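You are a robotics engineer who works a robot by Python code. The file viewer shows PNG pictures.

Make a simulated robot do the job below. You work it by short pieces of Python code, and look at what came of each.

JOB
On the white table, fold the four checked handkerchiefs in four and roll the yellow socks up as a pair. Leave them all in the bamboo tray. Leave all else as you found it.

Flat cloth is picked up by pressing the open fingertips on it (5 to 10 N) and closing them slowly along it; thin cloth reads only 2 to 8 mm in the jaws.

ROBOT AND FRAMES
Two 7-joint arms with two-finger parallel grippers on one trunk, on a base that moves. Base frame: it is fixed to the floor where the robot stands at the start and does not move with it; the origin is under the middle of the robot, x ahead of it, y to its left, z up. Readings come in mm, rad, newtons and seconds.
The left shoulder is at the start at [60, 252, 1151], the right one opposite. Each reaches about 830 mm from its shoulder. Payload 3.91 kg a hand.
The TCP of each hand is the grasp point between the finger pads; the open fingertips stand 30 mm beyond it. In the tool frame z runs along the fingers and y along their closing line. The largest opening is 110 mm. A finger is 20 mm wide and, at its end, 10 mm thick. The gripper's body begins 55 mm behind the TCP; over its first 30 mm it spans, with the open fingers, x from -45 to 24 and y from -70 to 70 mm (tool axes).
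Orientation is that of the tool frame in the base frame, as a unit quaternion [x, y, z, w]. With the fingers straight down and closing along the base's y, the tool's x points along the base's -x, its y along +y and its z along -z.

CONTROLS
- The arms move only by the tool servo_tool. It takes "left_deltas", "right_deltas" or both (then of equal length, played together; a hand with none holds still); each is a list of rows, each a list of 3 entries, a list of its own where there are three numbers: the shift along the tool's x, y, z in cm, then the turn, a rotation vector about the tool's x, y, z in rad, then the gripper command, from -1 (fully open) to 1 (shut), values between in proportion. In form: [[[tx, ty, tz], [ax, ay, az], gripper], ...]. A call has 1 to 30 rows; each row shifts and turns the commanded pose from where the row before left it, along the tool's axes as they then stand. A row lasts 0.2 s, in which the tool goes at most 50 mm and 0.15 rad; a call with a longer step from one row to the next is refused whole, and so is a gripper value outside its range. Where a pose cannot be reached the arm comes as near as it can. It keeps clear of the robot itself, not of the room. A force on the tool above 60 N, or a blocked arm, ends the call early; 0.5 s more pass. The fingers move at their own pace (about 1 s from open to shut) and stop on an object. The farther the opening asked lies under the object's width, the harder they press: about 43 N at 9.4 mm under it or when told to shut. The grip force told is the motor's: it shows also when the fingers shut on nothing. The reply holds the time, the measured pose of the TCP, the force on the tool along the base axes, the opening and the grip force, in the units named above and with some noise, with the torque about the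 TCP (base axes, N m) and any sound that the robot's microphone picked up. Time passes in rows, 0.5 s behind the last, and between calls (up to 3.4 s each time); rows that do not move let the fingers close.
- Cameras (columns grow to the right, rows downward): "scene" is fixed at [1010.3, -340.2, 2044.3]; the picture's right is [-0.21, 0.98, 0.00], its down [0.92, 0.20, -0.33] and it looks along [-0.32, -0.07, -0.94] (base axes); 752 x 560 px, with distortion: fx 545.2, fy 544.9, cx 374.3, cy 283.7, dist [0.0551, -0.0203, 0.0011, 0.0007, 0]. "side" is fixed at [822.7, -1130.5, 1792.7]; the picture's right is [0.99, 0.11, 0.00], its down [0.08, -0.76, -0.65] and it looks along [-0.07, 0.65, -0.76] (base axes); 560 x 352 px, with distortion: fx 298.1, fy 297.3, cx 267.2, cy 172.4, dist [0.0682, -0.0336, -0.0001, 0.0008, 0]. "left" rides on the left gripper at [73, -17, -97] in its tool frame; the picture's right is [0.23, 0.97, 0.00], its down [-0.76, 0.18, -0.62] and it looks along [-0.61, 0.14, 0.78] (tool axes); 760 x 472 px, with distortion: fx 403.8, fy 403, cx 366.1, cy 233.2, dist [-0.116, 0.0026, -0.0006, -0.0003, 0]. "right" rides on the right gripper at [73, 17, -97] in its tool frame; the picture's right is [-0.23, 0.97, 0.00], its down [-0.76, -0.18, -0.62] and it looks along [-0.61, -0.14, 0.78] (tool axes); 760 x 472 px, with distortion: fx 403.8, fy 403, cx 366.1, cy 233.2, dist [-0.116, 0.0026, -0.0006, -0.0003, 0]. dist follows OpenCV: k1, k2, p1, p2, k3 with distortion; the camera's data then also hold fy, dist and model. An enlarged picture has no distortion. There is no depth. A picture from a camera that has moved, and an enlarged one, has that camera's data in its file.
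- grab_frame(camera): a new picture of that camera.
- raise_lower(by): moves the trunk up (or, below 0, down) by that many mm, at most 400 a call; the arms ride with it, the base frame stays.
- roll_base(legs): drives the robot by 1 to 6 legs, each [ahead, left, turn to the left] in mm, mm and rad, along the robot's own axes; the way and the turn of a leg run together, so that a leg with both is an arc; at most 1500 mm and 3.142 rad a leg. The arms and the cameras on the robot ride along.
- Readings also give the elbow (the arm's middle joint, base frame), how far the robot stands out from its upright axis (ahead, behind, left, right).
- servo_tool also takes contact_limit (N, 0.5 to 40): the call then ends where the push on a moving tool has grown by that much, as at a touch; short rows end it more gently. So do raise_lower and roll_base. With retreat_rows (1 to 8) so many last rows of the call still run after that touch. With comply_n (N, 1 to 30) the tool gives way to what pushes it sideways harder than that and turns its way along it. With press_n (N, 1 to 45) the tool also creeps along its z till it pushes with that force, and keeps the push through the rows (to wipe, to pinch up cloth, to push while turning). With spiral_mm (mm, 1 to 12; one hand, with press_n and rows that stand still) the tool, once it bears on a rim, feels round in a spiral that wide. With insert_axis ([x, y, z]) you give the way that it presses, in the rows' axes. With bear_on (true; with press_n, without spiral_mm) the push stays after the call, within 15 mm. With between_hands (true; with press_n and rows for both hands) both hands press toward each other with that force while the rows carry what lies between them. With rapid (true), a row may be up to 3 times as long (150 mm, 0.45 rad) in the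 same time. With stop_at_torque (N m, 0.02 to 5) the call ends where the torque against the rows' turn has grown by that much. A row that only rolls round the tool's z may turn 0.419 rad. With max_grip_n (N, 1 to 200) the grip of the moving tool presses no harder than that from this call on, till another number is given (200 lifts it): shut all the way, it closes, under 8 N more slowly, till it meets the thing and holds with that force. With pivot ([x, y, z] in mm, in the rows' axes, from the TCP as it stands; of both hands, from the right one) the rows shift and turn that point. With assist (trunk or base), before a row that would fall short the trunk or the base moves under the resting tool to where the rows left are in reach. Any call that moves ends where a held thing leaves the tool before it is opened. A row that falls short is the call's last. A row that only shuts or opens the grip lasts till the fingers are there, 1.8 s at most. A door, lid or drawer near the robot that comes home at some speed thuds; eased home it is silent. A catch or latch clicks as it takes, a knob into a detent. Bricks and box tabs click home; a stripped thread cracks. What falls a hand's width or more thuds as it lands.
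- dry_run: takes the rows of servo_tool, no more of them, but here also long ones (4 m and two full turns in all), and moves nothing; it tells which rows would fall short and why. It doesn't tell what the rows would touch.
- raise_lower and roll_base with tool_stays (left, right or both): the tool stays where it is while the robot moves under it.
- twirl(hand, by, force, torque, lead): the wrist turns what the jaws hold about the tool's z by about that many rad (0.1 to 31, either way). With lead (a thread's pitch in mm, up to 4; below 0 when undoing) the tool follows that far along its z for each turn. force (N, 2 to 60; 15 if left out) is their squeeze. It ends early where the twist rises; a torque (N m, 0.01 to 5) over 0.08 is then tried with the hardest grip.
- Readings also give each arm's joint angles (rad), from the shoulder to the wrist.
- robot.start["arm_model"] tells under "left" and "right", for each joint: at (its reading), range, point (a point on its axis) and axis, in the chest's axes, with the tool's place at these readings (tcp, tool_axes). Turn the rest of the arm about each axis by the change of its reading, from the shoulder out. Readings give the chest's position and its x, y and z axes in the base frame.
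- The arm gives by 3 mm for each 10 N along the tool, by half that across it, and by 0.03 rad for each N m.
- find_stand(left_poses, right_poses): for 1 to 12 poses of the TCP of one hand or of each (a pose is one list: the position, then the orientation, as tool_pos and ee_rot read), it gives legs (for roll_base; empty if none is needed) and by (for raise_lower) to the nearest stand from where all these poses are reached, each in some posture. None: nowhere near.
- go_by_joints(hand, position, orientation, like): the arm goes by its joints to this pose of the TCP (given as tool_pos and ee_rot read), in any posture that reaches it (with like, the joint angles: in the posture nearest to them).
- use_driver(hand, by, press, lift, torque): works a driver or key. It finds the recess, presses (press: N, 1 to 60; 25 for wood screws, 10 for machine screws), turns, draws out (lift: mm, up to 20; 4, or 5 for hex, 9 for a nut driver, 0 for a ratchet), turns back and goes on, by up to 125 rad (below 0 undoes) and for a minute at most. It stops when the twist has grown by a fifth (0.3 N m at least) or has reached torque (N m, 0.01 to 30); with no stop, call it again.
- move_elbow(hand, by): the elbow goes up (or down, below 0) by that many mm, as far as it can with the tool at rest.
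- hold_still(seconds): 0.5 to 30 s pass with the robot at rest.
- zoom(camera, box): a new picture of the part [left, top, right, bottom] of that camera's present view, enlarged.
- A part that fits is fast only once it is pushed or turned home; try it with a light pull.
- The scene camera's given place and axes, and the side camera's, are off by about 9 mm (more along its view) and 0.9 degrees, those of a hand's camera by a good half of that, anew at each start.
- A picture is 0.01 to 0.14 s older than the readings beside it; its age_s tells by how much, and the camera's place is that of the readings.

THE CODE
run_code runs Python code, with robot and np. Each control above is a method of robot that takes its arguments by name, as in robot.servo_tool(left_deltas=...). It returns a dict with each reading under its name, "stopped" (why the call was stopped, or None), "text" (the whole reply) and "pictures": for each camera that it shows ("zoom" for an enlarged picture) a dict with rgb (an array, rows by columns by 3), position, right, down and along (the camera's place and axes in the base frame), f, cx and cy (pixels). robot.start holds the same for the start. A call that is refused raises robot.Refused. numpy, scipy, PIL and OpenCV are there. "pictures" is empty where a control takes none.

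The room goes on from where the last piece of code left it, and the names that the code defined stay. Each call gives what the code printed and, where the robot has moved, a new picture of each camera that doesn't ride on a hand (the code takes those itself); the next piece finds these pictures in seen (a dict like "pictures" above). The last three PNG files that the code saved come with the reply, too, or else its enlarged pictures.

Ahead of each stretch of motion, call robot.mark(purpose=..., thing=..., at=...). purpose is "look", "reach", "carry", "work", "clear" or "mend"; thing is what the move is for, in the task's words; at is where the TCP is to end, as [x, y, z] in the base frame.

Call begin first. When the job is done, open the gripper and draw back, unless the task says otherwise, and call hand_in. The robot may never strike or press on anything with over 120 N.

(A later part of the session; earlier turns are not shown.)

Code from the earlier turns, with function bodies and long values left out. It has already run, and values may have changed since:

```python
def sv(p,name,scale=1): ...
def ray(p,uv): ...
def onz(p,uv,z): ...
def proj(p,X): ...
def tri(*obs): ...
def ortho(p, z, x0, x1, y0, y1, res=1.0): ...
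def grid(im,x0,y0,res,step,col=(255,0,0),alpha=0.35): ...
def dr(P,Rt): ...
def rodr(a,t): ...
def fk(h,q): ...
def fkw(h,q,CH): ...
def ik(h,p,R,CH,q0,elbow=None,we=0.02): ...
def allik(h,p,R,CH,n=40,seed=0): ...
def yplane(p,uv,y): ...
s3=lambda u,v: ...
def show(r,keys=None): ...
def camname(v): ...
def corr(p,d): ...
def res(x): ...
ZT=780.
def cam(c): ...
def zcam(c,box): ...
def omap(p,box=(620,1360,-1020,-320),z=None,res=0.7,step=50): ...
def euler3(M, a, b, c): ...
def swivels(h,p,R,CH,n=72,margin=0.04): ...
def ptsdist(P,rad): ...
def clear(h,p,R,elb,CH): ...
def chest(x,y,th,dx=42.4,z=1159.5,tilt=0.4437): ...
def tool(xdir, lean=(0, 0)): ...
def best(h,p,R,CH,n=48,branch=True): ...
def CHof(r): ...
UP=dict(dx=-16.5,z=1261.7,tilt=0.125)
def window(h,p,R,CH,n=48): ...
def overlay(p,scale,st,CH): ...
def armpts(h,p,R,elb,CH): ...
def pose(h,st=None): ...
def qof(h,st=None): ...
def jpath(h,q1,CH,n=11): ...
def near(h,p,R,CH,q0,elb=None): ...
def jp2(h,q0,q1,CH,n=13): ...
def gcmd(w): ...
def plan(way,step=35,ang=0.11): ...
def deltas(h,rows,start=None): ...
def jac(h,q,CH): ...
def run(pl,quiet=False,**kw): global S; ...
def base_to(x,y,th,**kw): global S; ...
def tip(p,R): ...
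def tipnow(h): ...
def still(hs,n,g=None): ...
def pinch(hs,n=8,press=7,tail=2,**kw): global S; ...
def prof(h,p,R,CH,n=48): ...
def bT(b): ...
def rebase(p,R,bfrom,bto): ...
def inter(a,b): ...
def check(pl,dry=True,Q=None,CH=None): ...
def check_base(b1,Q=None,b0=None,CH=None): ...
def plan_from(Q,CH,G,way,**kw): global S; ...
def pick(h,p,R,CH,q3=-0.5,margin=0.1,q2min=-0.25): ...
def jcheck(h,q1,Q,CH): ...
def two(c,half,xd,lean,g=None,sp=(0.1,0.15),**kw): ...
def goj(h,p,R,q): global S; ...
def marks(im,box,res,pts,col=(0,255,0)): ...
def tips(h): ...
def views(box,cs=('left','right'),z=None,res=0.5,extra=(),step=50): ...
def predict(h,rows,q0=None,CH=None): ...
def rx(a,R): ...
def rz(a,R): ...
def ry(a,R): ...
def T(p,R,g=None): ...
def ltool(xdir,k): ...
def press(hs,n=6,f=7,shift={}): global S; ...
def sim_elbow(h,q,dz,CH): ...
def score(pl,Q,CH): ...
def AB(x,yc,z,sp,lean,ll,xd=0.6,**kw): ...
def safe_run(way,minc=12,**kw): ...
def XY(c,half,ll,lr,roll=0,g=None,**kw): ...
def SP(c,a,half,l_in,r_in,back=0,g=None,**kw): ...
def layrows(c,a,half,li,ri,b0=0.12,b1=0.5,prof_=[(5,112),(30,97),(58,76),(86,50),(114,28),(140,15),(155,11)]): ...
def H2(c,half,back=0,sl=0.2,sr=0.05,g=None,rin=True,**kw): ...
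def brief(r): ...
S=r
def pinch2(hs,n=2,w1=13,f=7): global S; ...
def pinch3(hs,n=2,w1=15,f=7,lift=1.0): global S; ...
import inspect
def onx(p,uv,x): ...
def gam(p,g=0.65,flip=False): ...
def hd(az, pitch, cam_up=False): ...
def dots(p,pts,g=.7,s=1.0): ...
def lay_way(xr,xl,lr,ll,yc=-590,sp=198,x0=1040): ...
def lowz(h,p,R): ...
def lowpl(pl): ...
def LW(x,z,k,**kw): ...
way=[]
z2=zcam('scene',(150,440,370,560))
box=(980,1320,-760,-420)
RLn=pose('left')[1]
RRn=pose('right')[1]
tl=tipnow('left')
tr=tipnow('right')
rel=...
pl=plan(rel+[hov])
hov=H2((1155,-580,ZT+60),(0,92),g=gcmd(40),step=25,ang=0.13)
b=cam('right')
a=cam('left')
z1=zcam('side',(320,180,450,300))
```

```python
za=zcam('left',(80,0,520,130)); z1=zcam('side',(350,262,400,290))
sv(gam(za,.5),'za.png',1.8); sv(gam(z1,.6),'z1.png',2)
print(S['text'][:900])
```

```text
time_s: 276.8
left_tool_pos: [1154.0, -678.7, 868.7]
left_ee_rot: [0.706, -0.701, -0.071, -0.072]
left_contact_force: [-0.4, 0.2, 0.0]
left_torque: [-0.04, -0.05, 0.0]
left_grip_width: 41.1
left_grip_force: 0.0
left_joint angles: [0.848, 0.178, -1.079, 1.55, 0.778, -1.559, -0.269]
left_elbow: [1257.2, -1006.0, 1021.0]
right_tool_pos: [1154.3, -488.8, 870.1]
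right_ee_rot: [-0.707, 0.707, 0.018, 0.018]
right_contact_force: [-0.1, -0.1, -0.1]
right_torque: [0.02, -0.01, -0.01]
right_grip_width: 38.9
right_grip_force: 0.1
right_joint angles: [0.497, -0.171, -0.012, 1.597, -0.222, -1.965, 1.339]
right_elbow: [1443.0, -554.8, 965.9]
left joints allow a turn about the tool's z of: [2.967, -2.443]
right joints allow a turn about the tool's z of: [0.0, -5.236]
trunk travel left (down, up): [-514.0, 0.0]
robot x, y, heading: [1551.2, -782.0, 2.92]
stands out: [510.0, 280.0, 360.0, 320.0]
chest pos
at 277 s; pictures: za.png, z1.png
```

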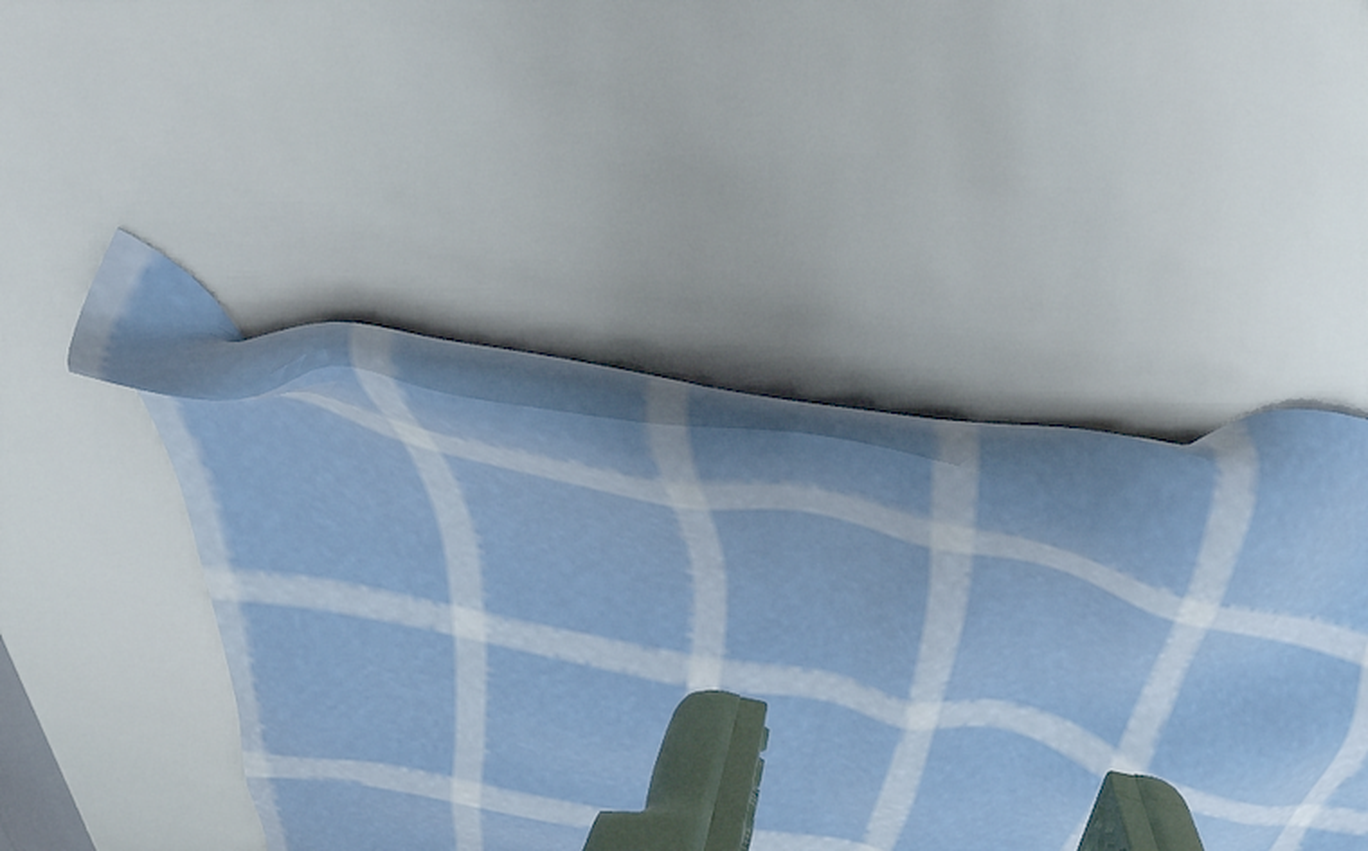

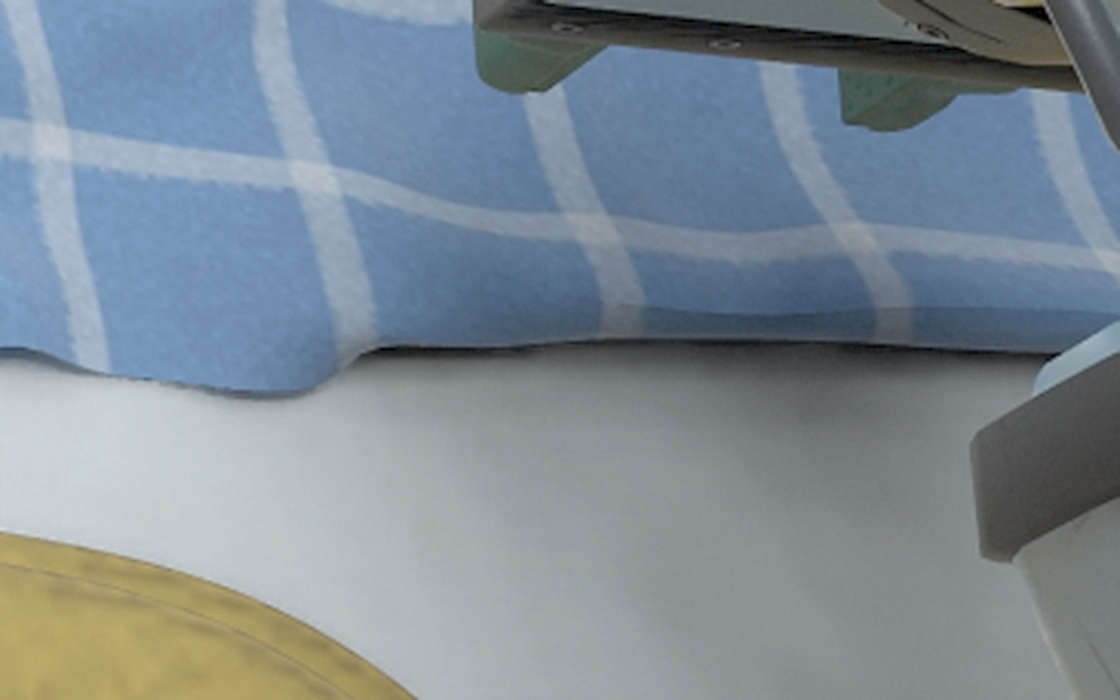

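```python
def down2(cl,cr,z,g=gcmd(40),**kw):
    cl=np.array(cl,float); cr=np.array(cr,float); c=(cl+cr)/2
    return H2((c[0],c[1],z),(cr-cl)/2,g=g,**kw)
cl,cr=(1154,-661),(1158,-497)
w=[down2(cl,cr,ZT+22,step=20),down2(cl,cr,ZT+5,step=9)]
check(plan(w),False)
robot.mark(purpose='reach',thing='blue checked handkerchief',at=[float(v) for v in w[-1]['right'][0]])
r=safe_run(w)
r=press(['left','right'],n=4)
r=pinch3(['left','right'])
sv(np.hstack([gam(cam('left')),gam(cam('right'))]),'zr.png',1)
```

```text
left 4 rows; min clear 73 fore-postG @0; max err 0; end q [ 0.81  0.13 -1.12  1.38  0.74 -1.42 -0.35] elb [1269. -991. 1012.]
right 4 rows; min clear 93 fore-towel @0; max err 0; end q [ 0.46 -0.04 -0.18  1.49 -0.03 -1.83  1.55] elb [1462. -519.  956.]
  arms apart 50 @1
clear/err {'left': (73, 0), 'right': (93, 0)}
t 278.4 stopped: None {}
  left tip [1154.2 -661.2  784. ] F [-0.3, 0.1, -0.2] Mx_tool 0.04 w 40.0 g 0.0 elb [1269. -989. 1013.] q [ 0.81  0.12 -1.13  1.37  0.74 -1.42 -0.36] clr 82 elbow-postG
  right tip [1157.8 -497.3  784.7] F [0.0, -0.2, 0.2] Mx_tool -0.00 w 38.9 g 0.2 elb [1460. -550.  958.] q [ 0.44 -0.14 -0.06  1.49 -0.17 -1.81  1.44] clr 114 fore-postW
t 279.4 stopped: None {}
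  left tip [1154.7 -659.8  780.8] F [-0.8, -0.6, 7.8] Mx_tool 0.09 w 40.0 g 0.0 elb [1270. -987. 1013.] q [ 0.81  0.12 -1.13  1.35  0.74 -1.41 -0.37] clr 84 elbow-postG
  right tip [1158.  -497.5  781.8] F [-0.3, -1.5, 9.9] Mx_tool 0.05 w 38.9 g 0.3 elb [1460. -550.  958.] q [ 0.44 -0.14 -0.05  1.48 -0.17 -1.8   1.43] clr 114 fore-postW
slow: 284.8 [(12.9, 1.4), (13.3, 1.1)]
t 286.4 stopped: None {}
  left tip [1154.4 -658.6  780.8] F [-0.2, 0.5, 5.6] Mx_tool 0.06 w 1.9 g 43.4 elb [1271. -987. 1012.] q [ 0.81  0.12 -1.13  1.36  0.73 -1.41 -0.37] clr 85 elbow-postG
  right tip [1158.1 -497.2  781.9] F [0.9, -0.2, 4.2] Mx_tool 0.01 w 1.9 g 42.9 elb [1460. -550.  957.] q [ 0.44 -0.14 -0.05  1.48 -0.17 -1.8   1.43] clr 113 fore-postW
at 286 s; pictures: scene, side, zr.png
```

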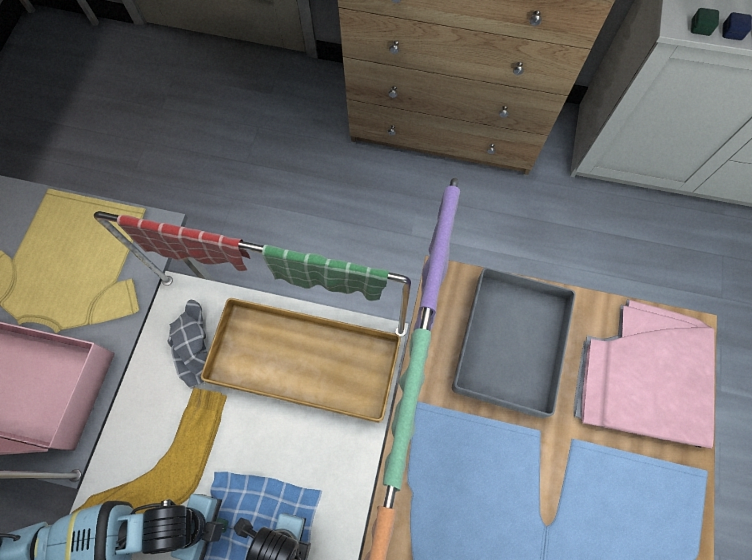

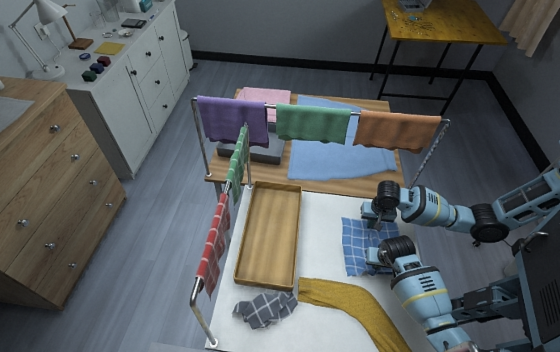

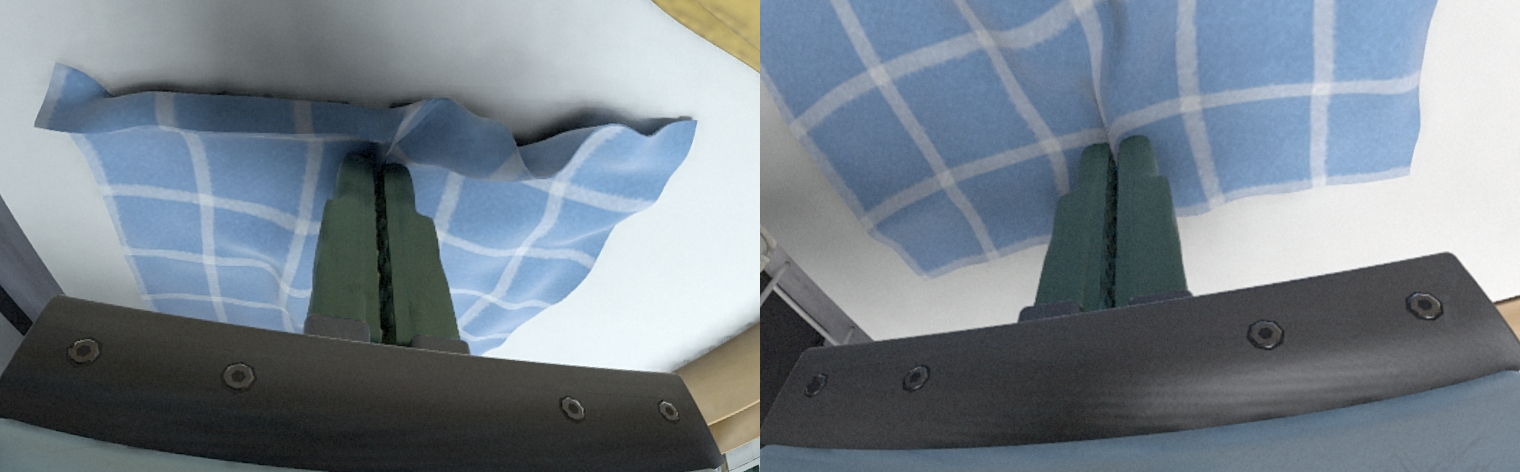

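```python
hv=(tipnow('right')-tipnow('left'))[:2]/2; hl=np.linalg.norm(hv); c0=(tipnow('right')+tipnow('left'))/2; print(hv,c0)
half=(0,hl+0.5)
w=[H2((1148,-578,ZT+35),half,step=18),H2((1115,-576,ZT+90),half,0.05,step=25),H2((1060,-574,ZT+132),half,0.1,step=25),H2((1025,-574,ZT+134),half,0.12,step=18)]
robot.mark(purpose='work',thing='blue checked handkerchief',at=[float(v) for v in w[-1]['right'][0]])
r=safe_run(w)
sv(np.hstack([gam(cam('left')),gam(cam('right'))]),'zr.png',1); sv(gam(zcam('side',(310,190,410,290))),'z1.png',1.5)
```

```text
[ 1.87 80.68] [1156.26 -577.92  781.37]
clear/err {'left': (32, 0), 'right': (89, 3)}
t 289.5 stopped: None {}
  left tip [1024.7 -656.2  910.6] F [-0.2, 0.4, -0.2] Mx_tool 0.06 w 1.9 g 43.0 elb [1211. -961. 1089.] q [ 1.1   0.07 -1.    1.19  0.81 -1.52 -0.49] clr 32 elbow-postG
  right tip [1024.3 -492.9  909.9] F [0.1, -0.2, 0.1] Mx_tool -0.01 w 1.9 g 43.3 elb [1346. -539. 1044.] q [ 0.88 -0.19 -0.02  1.18 -0.17 -1.82  1.44] clr 101 fore-towel
at 291 s; pictures: scene, side, zr.png, z1.png
```

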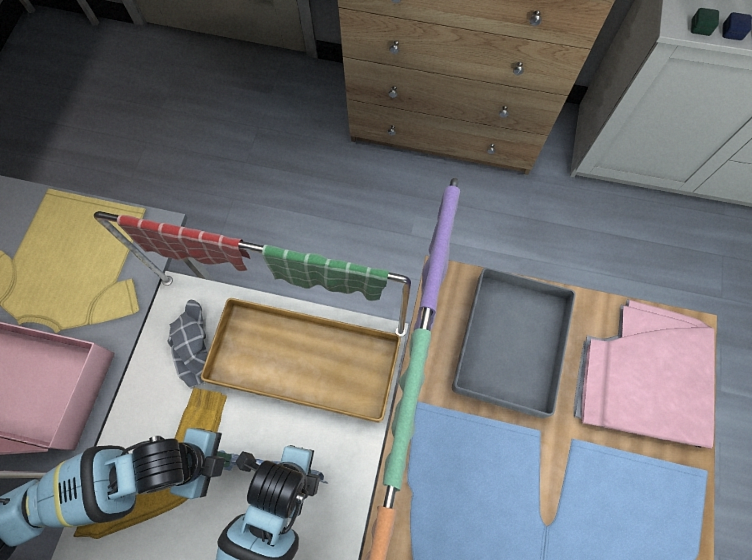

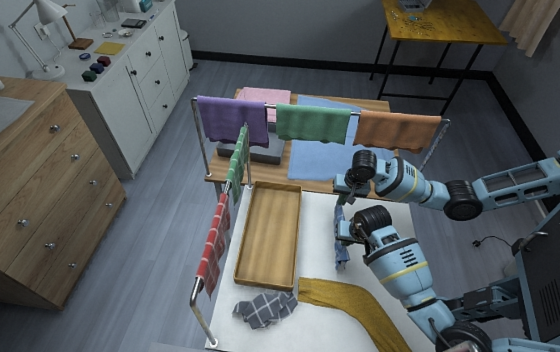

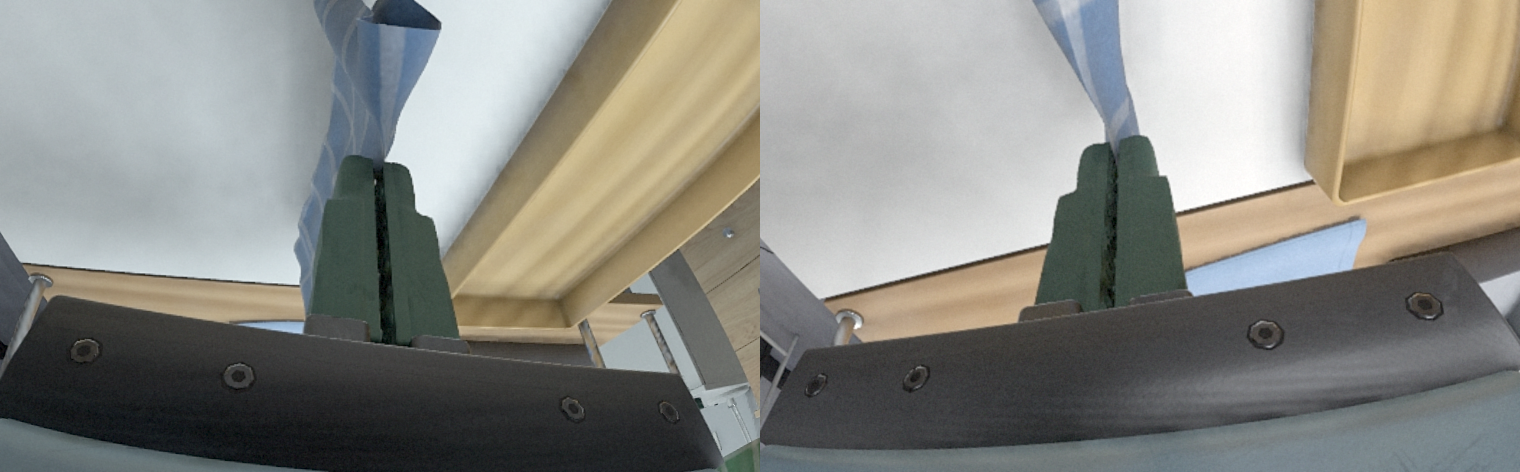

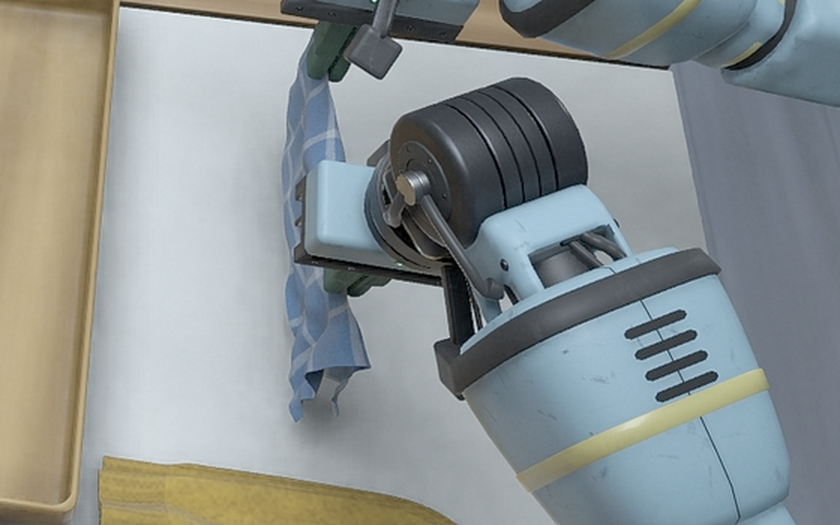

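```python
PROF=[(5,112,.15),(30,97,.22),(58,76,.3),(86,50,.38),(114,28,.45),(140,15,.5),(158,12,.5)]
def lay1(x0,yc,half,prof_=PROF): return [H2((x0+d,yc,ZT+z),half,bk,step=16) for d,z,bk in prof_]
w=lay1(1025,-572,half)
robot.mark(purpose='work',thing='blue checked handkerchief',at=[float(v) for v in w[-1]['right'][0]])
r=safe_run(w)
box=(1000,1240,-740,-420)
sv(np.hstack([omap(zcam('scene',(150,440,370,560)),box,res=0.5),omap(zcam('side',(320,180,450,300)),box,res=0.5)]),'o.png')
sv(np.hstack([gam(cam('left')),gam(cam('right'))]),'zr.png',1)
```

```text
clear/err {'left': (35, 0), 'right': (89, 0)}
t 295.0 stopped: None {}
  left tip [1183.7 -653.6  792.2] F [-0.4, 0.2, 0.0] Mx_tool 0.08 w 1.9 g 42.9 elb [ 1297. -1006.   988.] q [ 0.72  0.16 -1.37  1.67  0.12 -1.43 -0.02] clr 110 elbow-postG
  right tip [1184.6 -490.2  792.8] F [0.1, -0.3, -0.1] Mx_tool -0.05 w 1.9 g 43.2 elb [1588. -549.  926.] q [ 0.05 -0.05 -0.07  1.93 -0.03 -1.36  1.42] clr 113 wrist-postW
at 295 s; pictures: scene, side, o.png, zr.png
```

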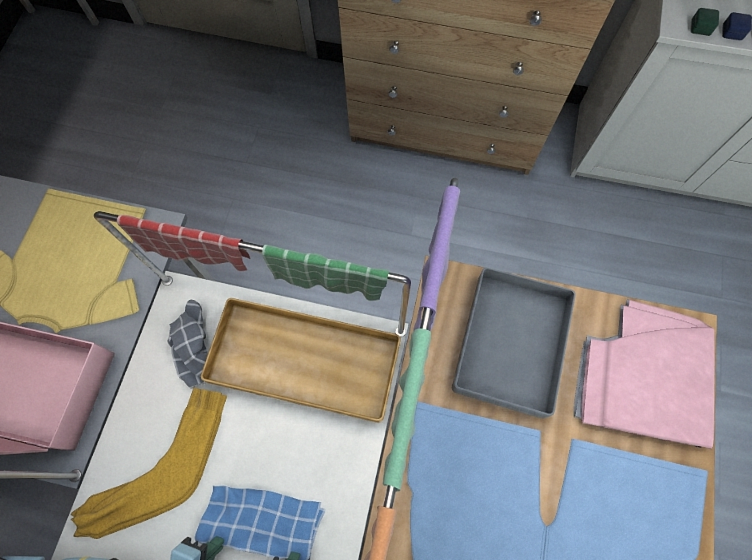

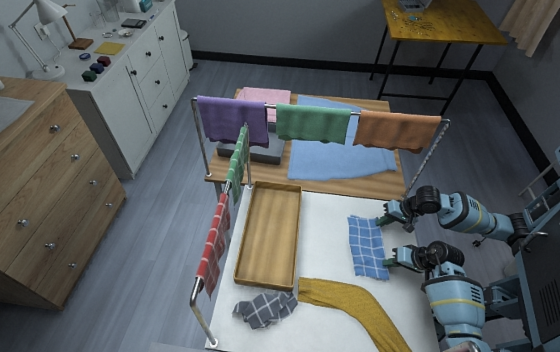

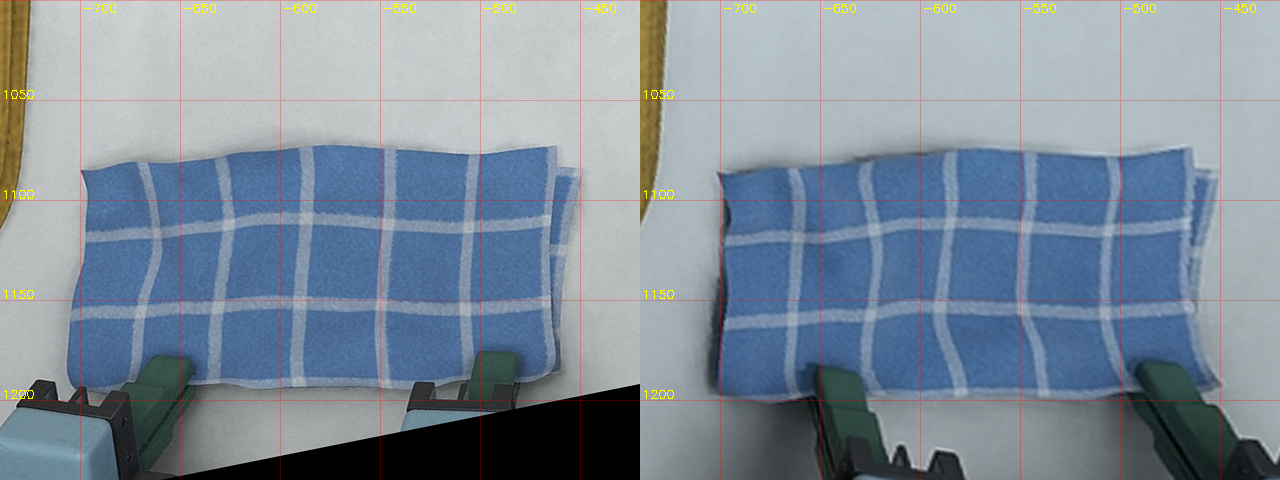

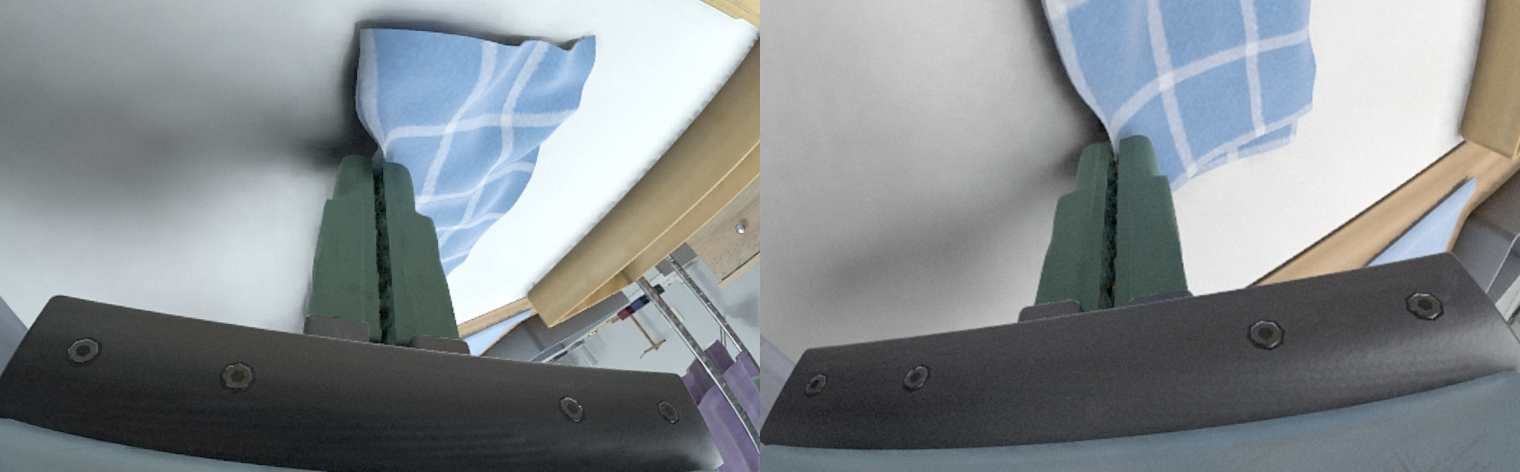

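```python
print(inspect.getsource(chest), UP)
Q0={h:qof(h) for h in ['left','right']}; CH=CHof(S)
RLn=pose('left')[1]; RRn=pose('right')[1]; tl=tipnow('left'); tr=tipnow('right')
rel=[dict(left=T(tl+(0,0,3),RLn,gcmd(18)),right=T(tr+(0,0,3),RRn,gcmd(18)),n=3),
     dict(left=T(tl+(14,0,28),RLn,gcmd(22)),right=T(tr+(14,0,28),RRn,gcmd(26)),step=16)]
park=T((1235,-790,ZT+75),tool(-1.3,(-0.45,0.3)),gcmd(30))
def traylay(x,y0,zf,fl,xd=0.,prof_=PROF,sg=-1):
    # lay along y (sg=-1: toward -y), closing along y; fl: forward lean
    out=[]
    for d,z,bk in prof_:
        R=rodr(np.array([1.,0,0]),-sg*bk)@tool(xd,(-fl,0)); out.append(T((x,y0+sg*d,zf+z),R))
    return out
for fl in (0.0,0.15):
  for b1 in [(1420,-770,np.pi-.08),(1440,-790,np.pi-.15)]:
    way=rel+[dict(left=park,right=T((1115,-582,ZT+50),tool(0,(-fl,0)),gcmd(56)),step=25),dict(right=T((1115,-582,ZT+3),tool(0,(-fl,0)))),dict(right=T((1000,-560,ZT+175),tool(0,(-0.1-fl,0.1))))]
    s1,Q1=score(plan(way),Q0,CH); print(fl,b1,s1,Q1['right'].round(2))
    C2=check_base(b1,Q1)
    L=traylay(787,-400,785,fl); w2=[dict(right=t) for t in L]
    pl=plan_from(Q1,C2,None,w2); check(pl,False,Q1,C2)
```

```text
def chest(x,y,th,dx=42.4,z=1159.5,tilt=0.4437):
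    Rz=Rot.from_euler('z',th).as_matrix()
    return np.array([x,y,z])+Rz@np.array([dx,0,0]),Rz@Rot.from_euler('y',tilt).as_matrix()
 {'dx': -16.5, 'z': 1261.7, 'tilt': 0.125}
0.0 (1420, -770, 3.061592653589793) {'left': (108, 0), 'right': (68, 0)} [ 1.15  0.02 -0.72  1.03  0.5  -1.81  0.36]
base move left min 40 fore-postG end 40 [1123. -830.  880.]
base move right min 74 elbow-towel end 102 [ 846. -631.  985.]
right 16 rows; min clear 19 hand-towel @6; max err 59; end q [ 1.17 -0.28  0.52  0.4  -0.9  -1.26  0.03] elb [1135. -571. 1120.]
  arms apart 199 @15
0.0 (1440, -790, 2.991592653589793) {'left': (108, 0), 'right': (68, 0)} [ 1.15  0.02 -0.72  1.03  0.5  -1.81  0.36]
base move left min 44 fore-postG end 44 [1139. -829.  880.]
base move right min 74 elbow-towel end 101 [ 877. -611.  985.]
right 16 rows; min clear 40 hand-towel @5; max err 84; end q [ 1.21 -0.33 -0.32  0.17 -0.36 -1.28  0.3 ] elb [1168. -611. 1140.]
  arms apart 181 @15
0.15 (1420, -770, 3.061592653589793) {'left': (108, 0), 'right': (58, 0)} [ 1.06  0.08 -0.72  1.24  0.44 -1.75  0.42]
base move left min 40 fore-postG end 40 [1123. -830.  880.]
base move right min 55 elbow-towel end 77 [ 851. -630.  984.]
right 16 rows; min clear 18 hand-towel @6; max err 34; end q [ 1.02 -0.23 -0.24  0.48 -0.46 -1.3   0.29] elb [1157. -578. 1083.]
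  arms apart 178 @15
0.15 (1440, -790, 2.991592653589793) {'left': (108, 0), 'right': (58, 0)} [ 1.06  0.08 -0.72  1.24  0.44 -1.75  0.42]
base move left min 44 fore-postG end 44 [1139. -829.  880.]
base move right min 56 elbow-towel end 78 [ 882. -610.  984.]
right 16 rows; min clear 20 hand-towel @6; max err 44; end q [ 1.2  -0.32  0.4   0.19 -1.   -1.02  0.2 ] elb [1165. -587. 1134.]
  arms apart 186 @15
at 295 s; pictures: none, as the robot has not moved
```

```python
def ikseed(h,t,CH,q3=-0.3):
    s=pick(h,t[0],t[1],CH,q3=q3); return None if s is None else s[0]
for nm,kw in [('up',UP),('-100',dict(dx=42.4,z=1159.5,tilt=0.4437))]:
  for b1 in [(1400,-770,np.pi-.05),(1400,-720,np.pi),(1430,-760,np.pi-.05),(1470,-770,np.pi-.1)]:
    C2=chest(*b1,**kw); o=[]
    for fl in (0.0,0.15,0.3):
        L=traylay(787,-410,785,fl); q=ikseed('right',L[0],C2)
        if q is None: o.append('--'); continue
        pl=plan_from({'right':q},C2,None,[dict(right=t) for t in L]); s,Qn=score(pl,{'right':q},C2); o.append((s['right'],Qn['right'][3].round(2)))
    print(nm,np.round(b1,2),o)
```

```text
up [1400.   -770.      3.09] [((27, 37), np.float64(0.48)), ((27, 28), np.float64(0.2)), ((20, 0), np.float64(0.38))]
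up [1400.   -720.      3.14] [((27, 51), np.float64(0.34)), ((9, 31), np.float64(0.15)), ((-7, 0), np.float64(0.24))]
up [1430.   -760.      3.09] ['--', ((27, 41), np.float64(0.2)), ((27, 31), np.float64(0.2))]
up [1470.   -770.      3.04] ['--', '--', '--']
-100 [1400.   -770.      3.09] [((-49, 0), np.float64(0.84)), ((-20, 0), np.float64(1.09)), ((6, 0), np.float64(1.28))]
-100 [1400.   -720.      3.14] [((-68, 0), np.float64(0.82)), ((-53, 0), np.float64(1.07)), ((-27, 0), np.float64(1.26))]
-100 [1430.   -760.      3.09] [((-8, 0), np.float64(0.41)), ((6, 0), np.float64(0.84)), ((10, 0), np.float64(1.09))]
-100 [1470.   -770.      3.04] ['--', ((27, 14), np.float64(0.38)), ((24, 0), np.float64(0.65))]
at 295 s; pictures: none, as the robot has not moved
```

```python
PT=[(0,112,.12),(18,98,.2),(42,78,.28),(68,54,.36),(96,30,.44),(120,17,.5),(136,13,.5)]
def traylay(x,y0,zf,f0,f1,xd=0.,prof_=PT,sg=-1):
    out=[]
    for i,(d,z,bk) in enumerate(prof_):
        fl=f0+(f1-f0)*min(1,i/(len(prof_)-2))
        R=rodr(np.array([1.,0,0]),-sg*bk)@tool(xd,(-fl,0)); out.append(T((x,y0+sg*d,zf+z),R))
    return out
park=T((1262,-790,ZT+75),tool(-1.3,(-0.45,0.3)),gcmd(30))
way=rel+[dict(left=park,right=T((1115,-582,ZT+50),tool(0,(0,0)),gcmd(56)),step=25),dict(right=T((1115,-582,ZT+3),tool(0,(0,0)))),dict(right=T((1080,-560,ZT+90),tool(0,(-0.05,0)))),dict(right=T((990,-480,ZT+185),tool(0,(-0.15,0.1))))]
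s1,Q1=score(plan(way),Q0,CH); print(s1,Q1['right'].round(2),Q1['left'].round(2))
for b1 in [(1405,-800,np.pi-.1),(1405,-850,np.pi-.15),(1405,-830,np.pi-.05),(1405,-800,np.pi+.05)]:
    print(np.round(b1,2)); C2=check_base(b1,Q1)
    for f0,f1 in [(.1,.25),(.15,.35)]:
        pl=plan_from(Q1,C2,None,[dict(right=t) for t in traylay(792,-505,785,f0,f1)]); s,Qn=score(pl,Q1,C2); print('   ',f0,f1,s,Qn['right'].round(2))
```

```text
{'left': (108, 0), 'right': (32, 0)} [ 1.16  0.15 -0.67  1.06  0.53 -1.76  0.25] [ 0.46  0.6  -1.27  2.34  0.02 -1.53  0.3 ]
[1405.   -800.      3.04]
base move left min 43 fore-postG end 43 [1133. -850.  880.]
base move right min 32 elbow-postW end 79 [ 816. -571.  995.]
    0.1 0.25 {'right': (79, 28)} [ 1.3  -0.32 -2.31  0.17  1.53 -1.07  0.61]
    0.15 0.35 {'right': (75, 12)} [ 1.17 -0.17 -1.43  0.46  0.47 -1.22  0.71]
[1405.   -850.      2.99]
base move left min 41 hand-postG end 41 [1131. -887.  880.]
base move right min 32 elbow-postW end 116 [ 828. -592.  995.]
    0.1 0.25 {'right': (97, 37)} [ 1.28 -0.34 -1.97  0.11  1.07 -1.06  0.62]
    0.15 0.35 {'right': (107, 5)} [ 1.19 -0.32 -1.03  0.08  0.15 -1.    0.52]
[1405.   -830.      3.09]
base move left min 40 hand-postG end 40 [1136. -894.  880.]
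base move right min 32 elbow-postW end 111 [ 805. -630.  995.]
    0.1 0.25 {'right': (90, 6)} [ 1.18 -0.24 -0.93  0.18  0.14 -1.19  0.52]
    0.15 0.35 {'right': (81, 0)} [ 1.04 -0.09 -0.95  0.56  0.06 -1.28  0.58]
[1405.   -800.      3.19]
base move left min 45 hand-postG end 45 [1144. -890.  880.]
base move right min 32 elbow-postW end 93 [ 788. -661.  995.]
    0.1 0.25 {'right': (51, 0)} [ 1.08 -0.08 -0.91  0.49  0.12 -1.38  0.6 ]
    0.15 0.35 {'right': (41, 0)} [ 0.98  0.01 -0.92  0.74  0.05 -1.4   0.64]
at 295 s; pictures: none, as the robot has not moved
```

```python
way=rel+[dict(left=park,right=T((1115,-582,ZT+50),tool(0,(0,0)),gcmd(56)),step=25),dict(right=T((1115,-582,ZT+3),tool(0,(0,0)))),dict(right=T((1080,-575,ZT+90),tool(0,(-0.05,0)))),dict(right=T((990,-540,ZT+185),tool(-0.2,(-0.15,0.0))))]
s1,Q1=score(plan(way),Q0,CH); print(s1,Q1['right'].round(2),Q1['left'].round(2))
for b1 in [(1415,-800,np.pi),(1415,-830,np.pi-.05),(1415,-830,np.pi),(1425,-830,np.pi+.05)]:
    print(np.round(b1,2)); C2=check_base(b1,Q1)
    for f0,f1 in [(.1,.15),(.15,.3)]:
        pl=plan_from(Q1,C2,None,[dict(right=t) for t in traylay(792,-700,785,f0,f1,sg=1)]); s,Qn=score(pl,Q1,C2); print('   ',f0,f1,s,Qn['right'].round(2))
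```

```text
{'left': (108, 0), 'right': (58, 0)} [ 1.13  0.05 -0.6   1.06  0.52 -1.77  0.49] [ 0.46  0.6  -1.27  2.34  0.02 -1.53  0.3 ]
[1415.   -800.      3.14]
base move left min 59 hand-postG end 59 [1150. -877.  880.]
base move right min 61 elbow-towel end 129 [ 819. -686.  995.]
    0.1 0.15 {'right': (62, 4)} [ 1.12  0.18 -0.29  0.29  0.9  -1.2  -0.23]
    0.15 0.3 {'right': (58, 0)} [ 0.89  0.24 -0.29  0.71  0.9  -1.16 -0.06]
[1415.   -830.      3.09]
base move left min 42 hand-postG end 42 [1146. -894.  880.]
base move right min 61 elbow-towel end 137 [ 825. -687.  995.]
    0.1 0.15 {'right': (77, 17)} [ 1.22  0.14 -0.27  0.08  0.88 -1.14 -0.35]
    0.15 0.3 {'right': (68, 0)} [ 1.02  0.2  -0.28  0.46  0.92 -1.12 -0.22]
[1415.   -830.      3.14]
base move left min 31 hand-postG end 31 [1150. -907.  880.]
base move right min 61 elbow-towel end 130 [ 819. -716.  995.]
    0.1 0.15 {'right': (74, 10)} [ 1.2   0.19 -0.29  0.13  0.92 -1.18 -0.34]
    0.15 0.3 {'right': (65, 0)} [ 0.92  0.27 -0.26  0.65  0.93 -1.17 -0.14]
[1425.   -830.      3.19]
base move left min 28 hand-postG end 28 [1164. -920.  880.]
base move right min 61 elbow-towel end 134 [ 824. -746.  995.]
    0.1 0.15 {'right': (73, 8)} [ 1.18  0.24 -0.27  0.14  0.93 -1.19 -0.34]
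    0.15 0.3 {'right': (65, 0)} [ 0.89  0.32 -0.24  0.68  0.93 -1.17 -0.12]
at 295 s; pictures: none, as the robot has not moved
```

```python
print(S['time_s'], tipnow('left'), tipnow('right'))
park=T((1262,-775,ZT+70),tool(-1.3,(-0.45,0.3)),gcmd(30))
way=rel+[dict(left=park,right=T((1120,-582,ZT+55),tool(0,(0,0)),gcmd(56)),step=25,ang=0.13)]
check(plan(way),False)
robot.mark(purpose='reach',thing='blue checked handkerchief',at=[float(v) for v in way[-1]['right'][0]])
r=safe_run(way)
box=(1000,1240,-740,-420)
sv(np.hstack([views(box,cs=('right',),z=ZT+3)[0],omap(zcam('side',(320,180,450,300)),box,res=0.5,z=ZT+3)]),'o.png')
sv(np.hstack([gam(cam('left')),gam(cam('right'))]),'zr.png',1)
```

```text
295.0 [1183.71 -653.62  792.25] [1184.61 -490.23  792.76]
left 18 rows; min clear 108 elbow-postG @4; max err 0; end q [ 0.47  0.55 -1.28  2.3   0.01 -1.53  0.3 ] elb [ 1351. -1145.   982.]
right 18 rows; min clear 74 fore-postW @13; max err 0; end q [ 0.76  0.16 -0.73  1.42  0.53 -1.81  0.48] elb [1397. -454. 1006.]
  arms apart 49 @0
clear/err {'left': (108, 0), 'right': (74, 0)}
t 299.2 stopped: None {}
  left tip [1262.1 -774.8  850.7] F [-0.5, 0.3, -0.1] Mx_tool 0.03 w 31.1 g 0.0 elb [ 1351. -1144.   982.] q [ 0.47  0.54 -1.28  2.3   0.01 -1.54  0.3 ] clr 161 fore-postG
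  right tip [1119.3 -582.4  835.8] F [0.2, 0.0, 0.1] Mx_tool -0.00 w 56.2 g 0.1 elb [1404. -481.  995.] q [ 0.7   0.07 -0.59  1.41  0.38 -1.86  0.38] clr 104 elbow-postW
at 299 s; pictures: scene, side, o.png, zr.png
```

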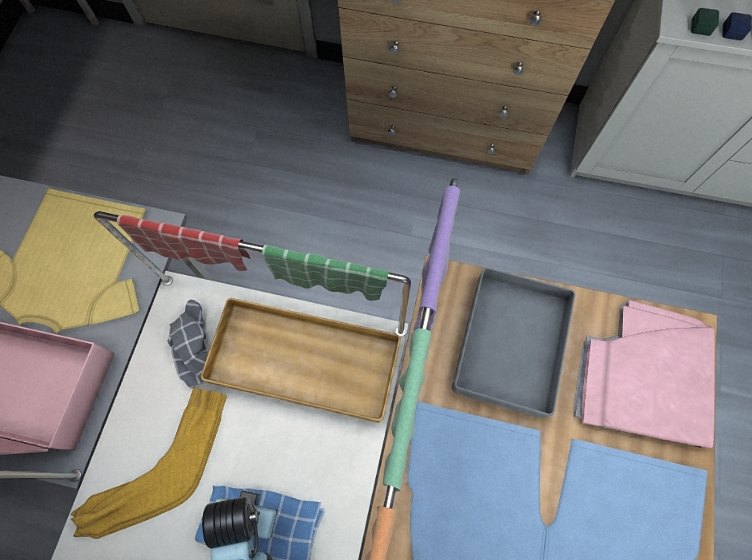

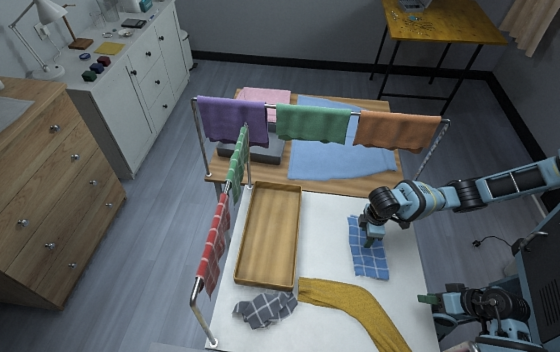

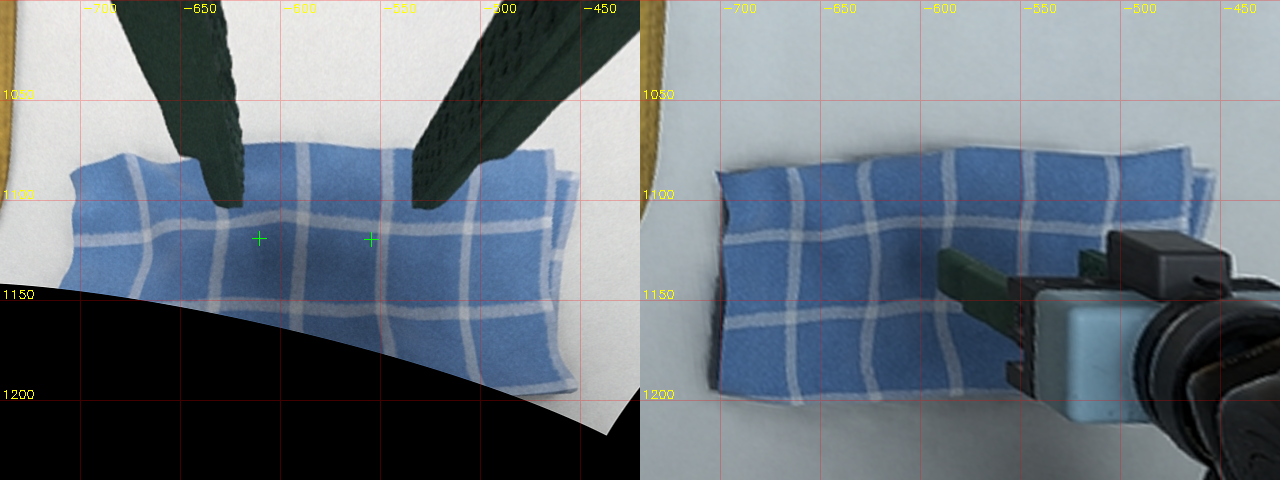

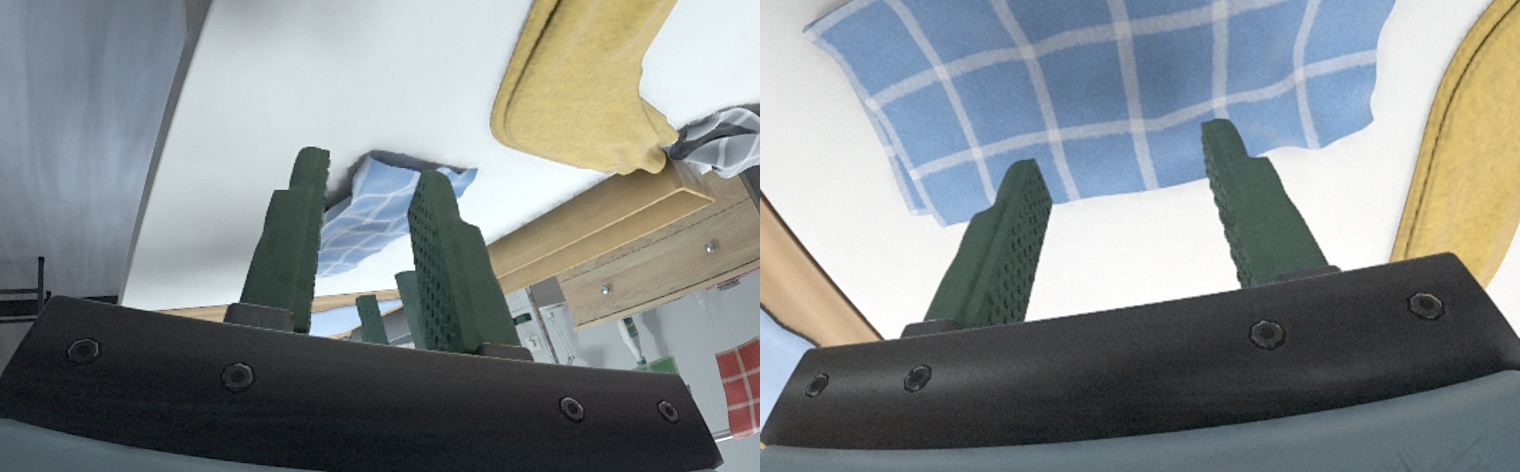

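```python
print(S['time_s'], tipnow('right'))
w=[dict(right=T((1122,-585,ZT+20),tool(0,(0,0))),step=20),dict(right=T((1122,-585,ZT+5.5),tool(0,(0,0))),step=9)]
robot.mark(purpose='reach',thing='blue checked handkerchief',at=[float(v) for v in w[-1]['right'][0]])
r=safe_run(w)
r=press(['right'],n=3,f=8)
r=pinch3(['right'],n=3,w1=17,f=8)
sv(np.hstack([gam(cam('left')),gam(cam('right'))]),'zr.png',1); sv(gam(zcam('side',(330,200,420,290))),'z1.png',1.5)
```

```text
299.2 [1119.26 -582.4   835.8 ]
clear/err {'right': (107, 0)}
t 300.4 stopped: None {}
  left tip [1262.  -774.6  850.9] F [-0.3, 0.2, -0.1] Mx_tool 0.02 w 31.1 g 0.0 elb [ 1351. -1144.   982.] q [ 0.47  0.54 -1.28  2.29  0.01 -1.54  0.29] clr 161 fore-postG
  right tip [1121.5 -585.   784.9] F [0.2, 0.1, 0.3] Mx_tool 0.00 w 56.2 g 0.0 elb [1414. -486.  987.] q [ 0.66  0.06 -0.62  1.31  0.35 -1.72  0.35] clr 113 fore-postW
t 301.3 stopped: None {}
  left tip [1262.6 -774.9  850.7] F [-0.3, 0.2, -0.1] Mx_tool 0.02 w 31.1 g 0.0 elb [ 1351. -1144.   982.] q [ 0.47  0.54 -1.28  2.29  0.01 -1.54  0.29] clr 161 fore-postG
  right tip [1121.9 -585.   781.4] F [1.4, 0.0, 9.9] Mx_tool 0.13 w 56.2 g 0.3 elb [1414. -487.  987.] q [ 0.66  0.06 -0.62  1.29  0.35 -1.71  0.35] clr 114 fore-postW
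slow: 307.6 [(17.0, 1.2)]
t 309.2 stopped: None {}
  left tip [1261.9 -774.5  850.7] F [-0.3, 0.3, -0.1] Mx_tool 0.02 w 31.1 g 0.0 elb [ 1351. -1144.   982.] q [ 0.47  0.54 -1.28  2.3   0.01 -1.54  0.29] clr 161 fore-postG
  right tip [1121.2 -585.4  781.3] F [0.7, -0.1, 4.8] Mx_tool 0.05 w 2.2 g 40.6 elb [1415. -487.  986.] q [ 0.65  0.06 -0.61  1.3   0.35 -1.7   0.35] clr 114 fore-postW
at 309 s; pictures: scene, side, zr.png, z1.png
```

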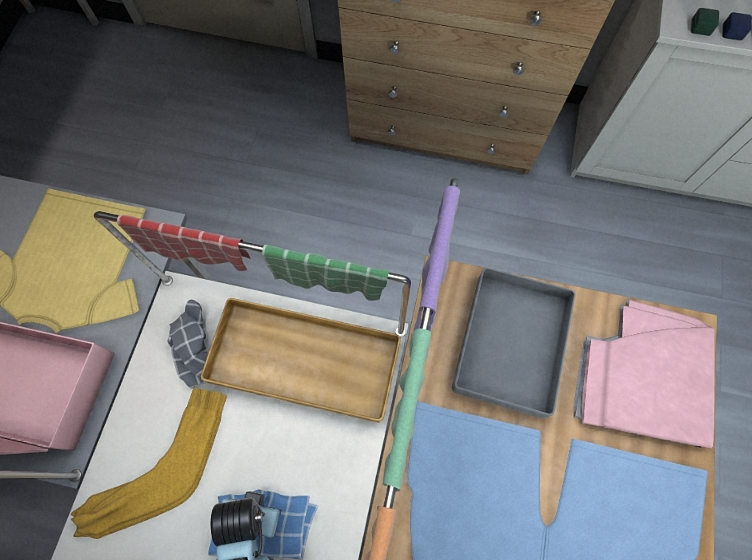

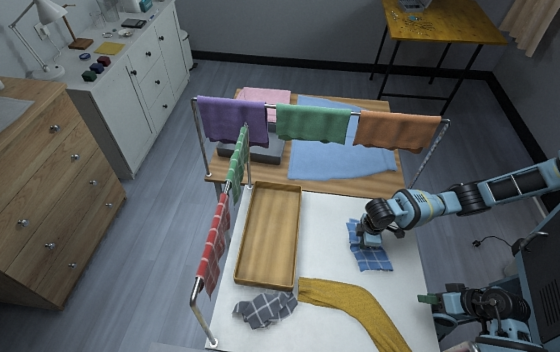

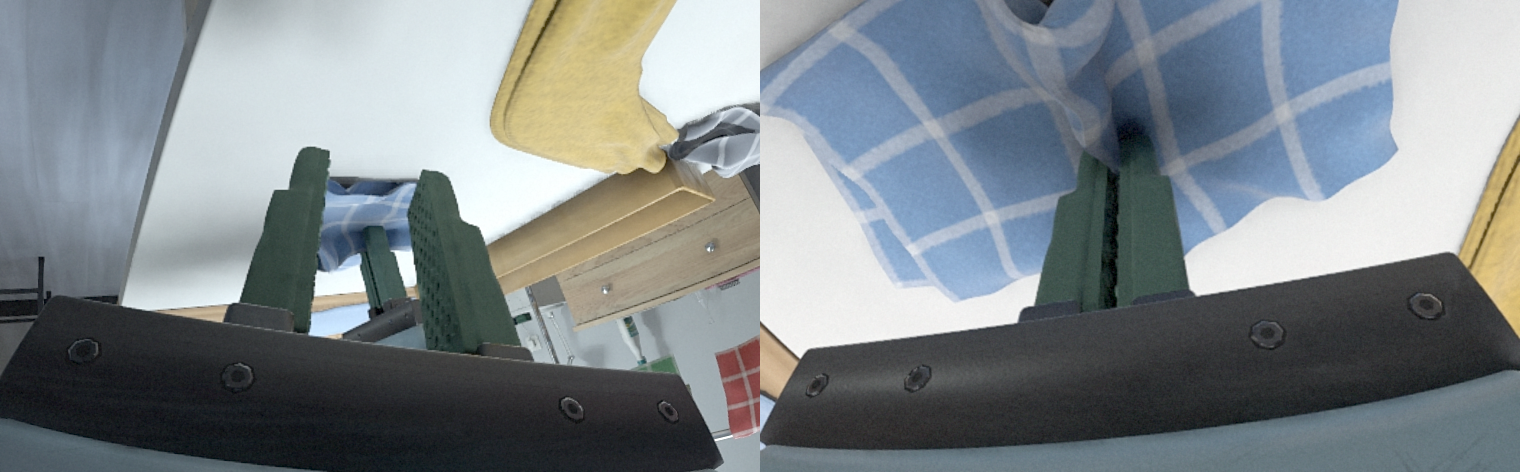

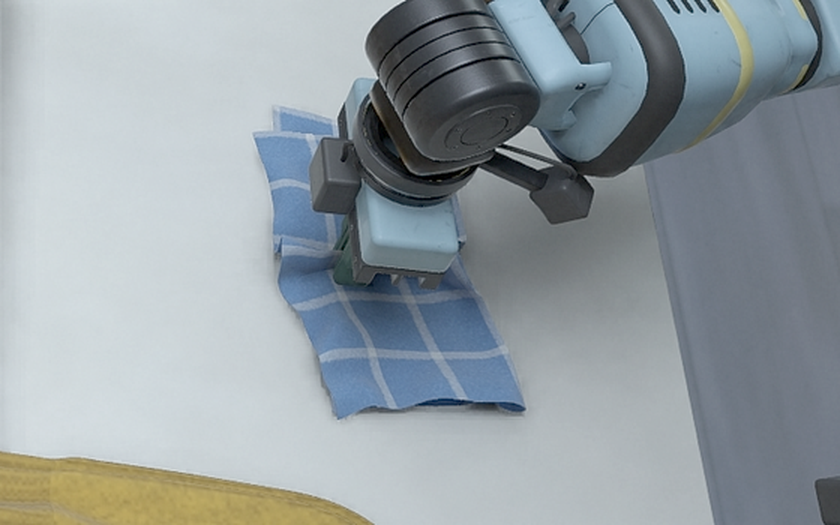

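```python
p0=zcam('side',(345,205,385,245)); ps0=zcam('scene',(200,480,330,560))
w=[dict(right=T((1121,-585,ZT+28),tool(0,(0,0))),step=10)]
robot.mark(purpose='work',thing='blue checked handkerchief',at=[float(v) for v in w[-1]['right'][0]])
r=safe_run(w)
p1=zcam('side',(345,205,385,245)); ps1=zcam('scene',(200,480,330,560))
sv(np.hstack([gam(p0),gam(p1)]),'z1.png',1.3); sv(np.hstack([gam(ps0),gam(ps1)]),'z2.png',1.)
sv(np.hstack([gam(zcam('left',(280,120,480,300))),gam(cam('right'))[:472]]) if zcam('left',(280,120,480,300))['rgb'].shape[0]==472 else gam(cam('right')),'zr.png',1)
```

```text
clear/err {'right': (110, 0)}
t 310.3 stopped: None {}
  left tip [1261.4 -774.5  851. ] F [-0.3, 0.3, -0.2] Mx_tool 0.01 w 31.1 g 0.1 elb [ 1351. -1144.   982.] q [ 0.47  0.54 -1.28  2.3   0.01 -1.54  0.29] clr 160 fore-postG
  right tip [1121.5 -585.2  806.4] F [0.1, -0.1, -0.2] Mx_tool 0.02 w 2.2 g 40.9 elb [1411. -485.  989.] q [ 0.67  0.07 -0.61  1.36  0.36 -1.78  0.37] clr 111 elbow-postW
at 310 s; pictures: scene, side, z1.png, z2.png, zr.png
```

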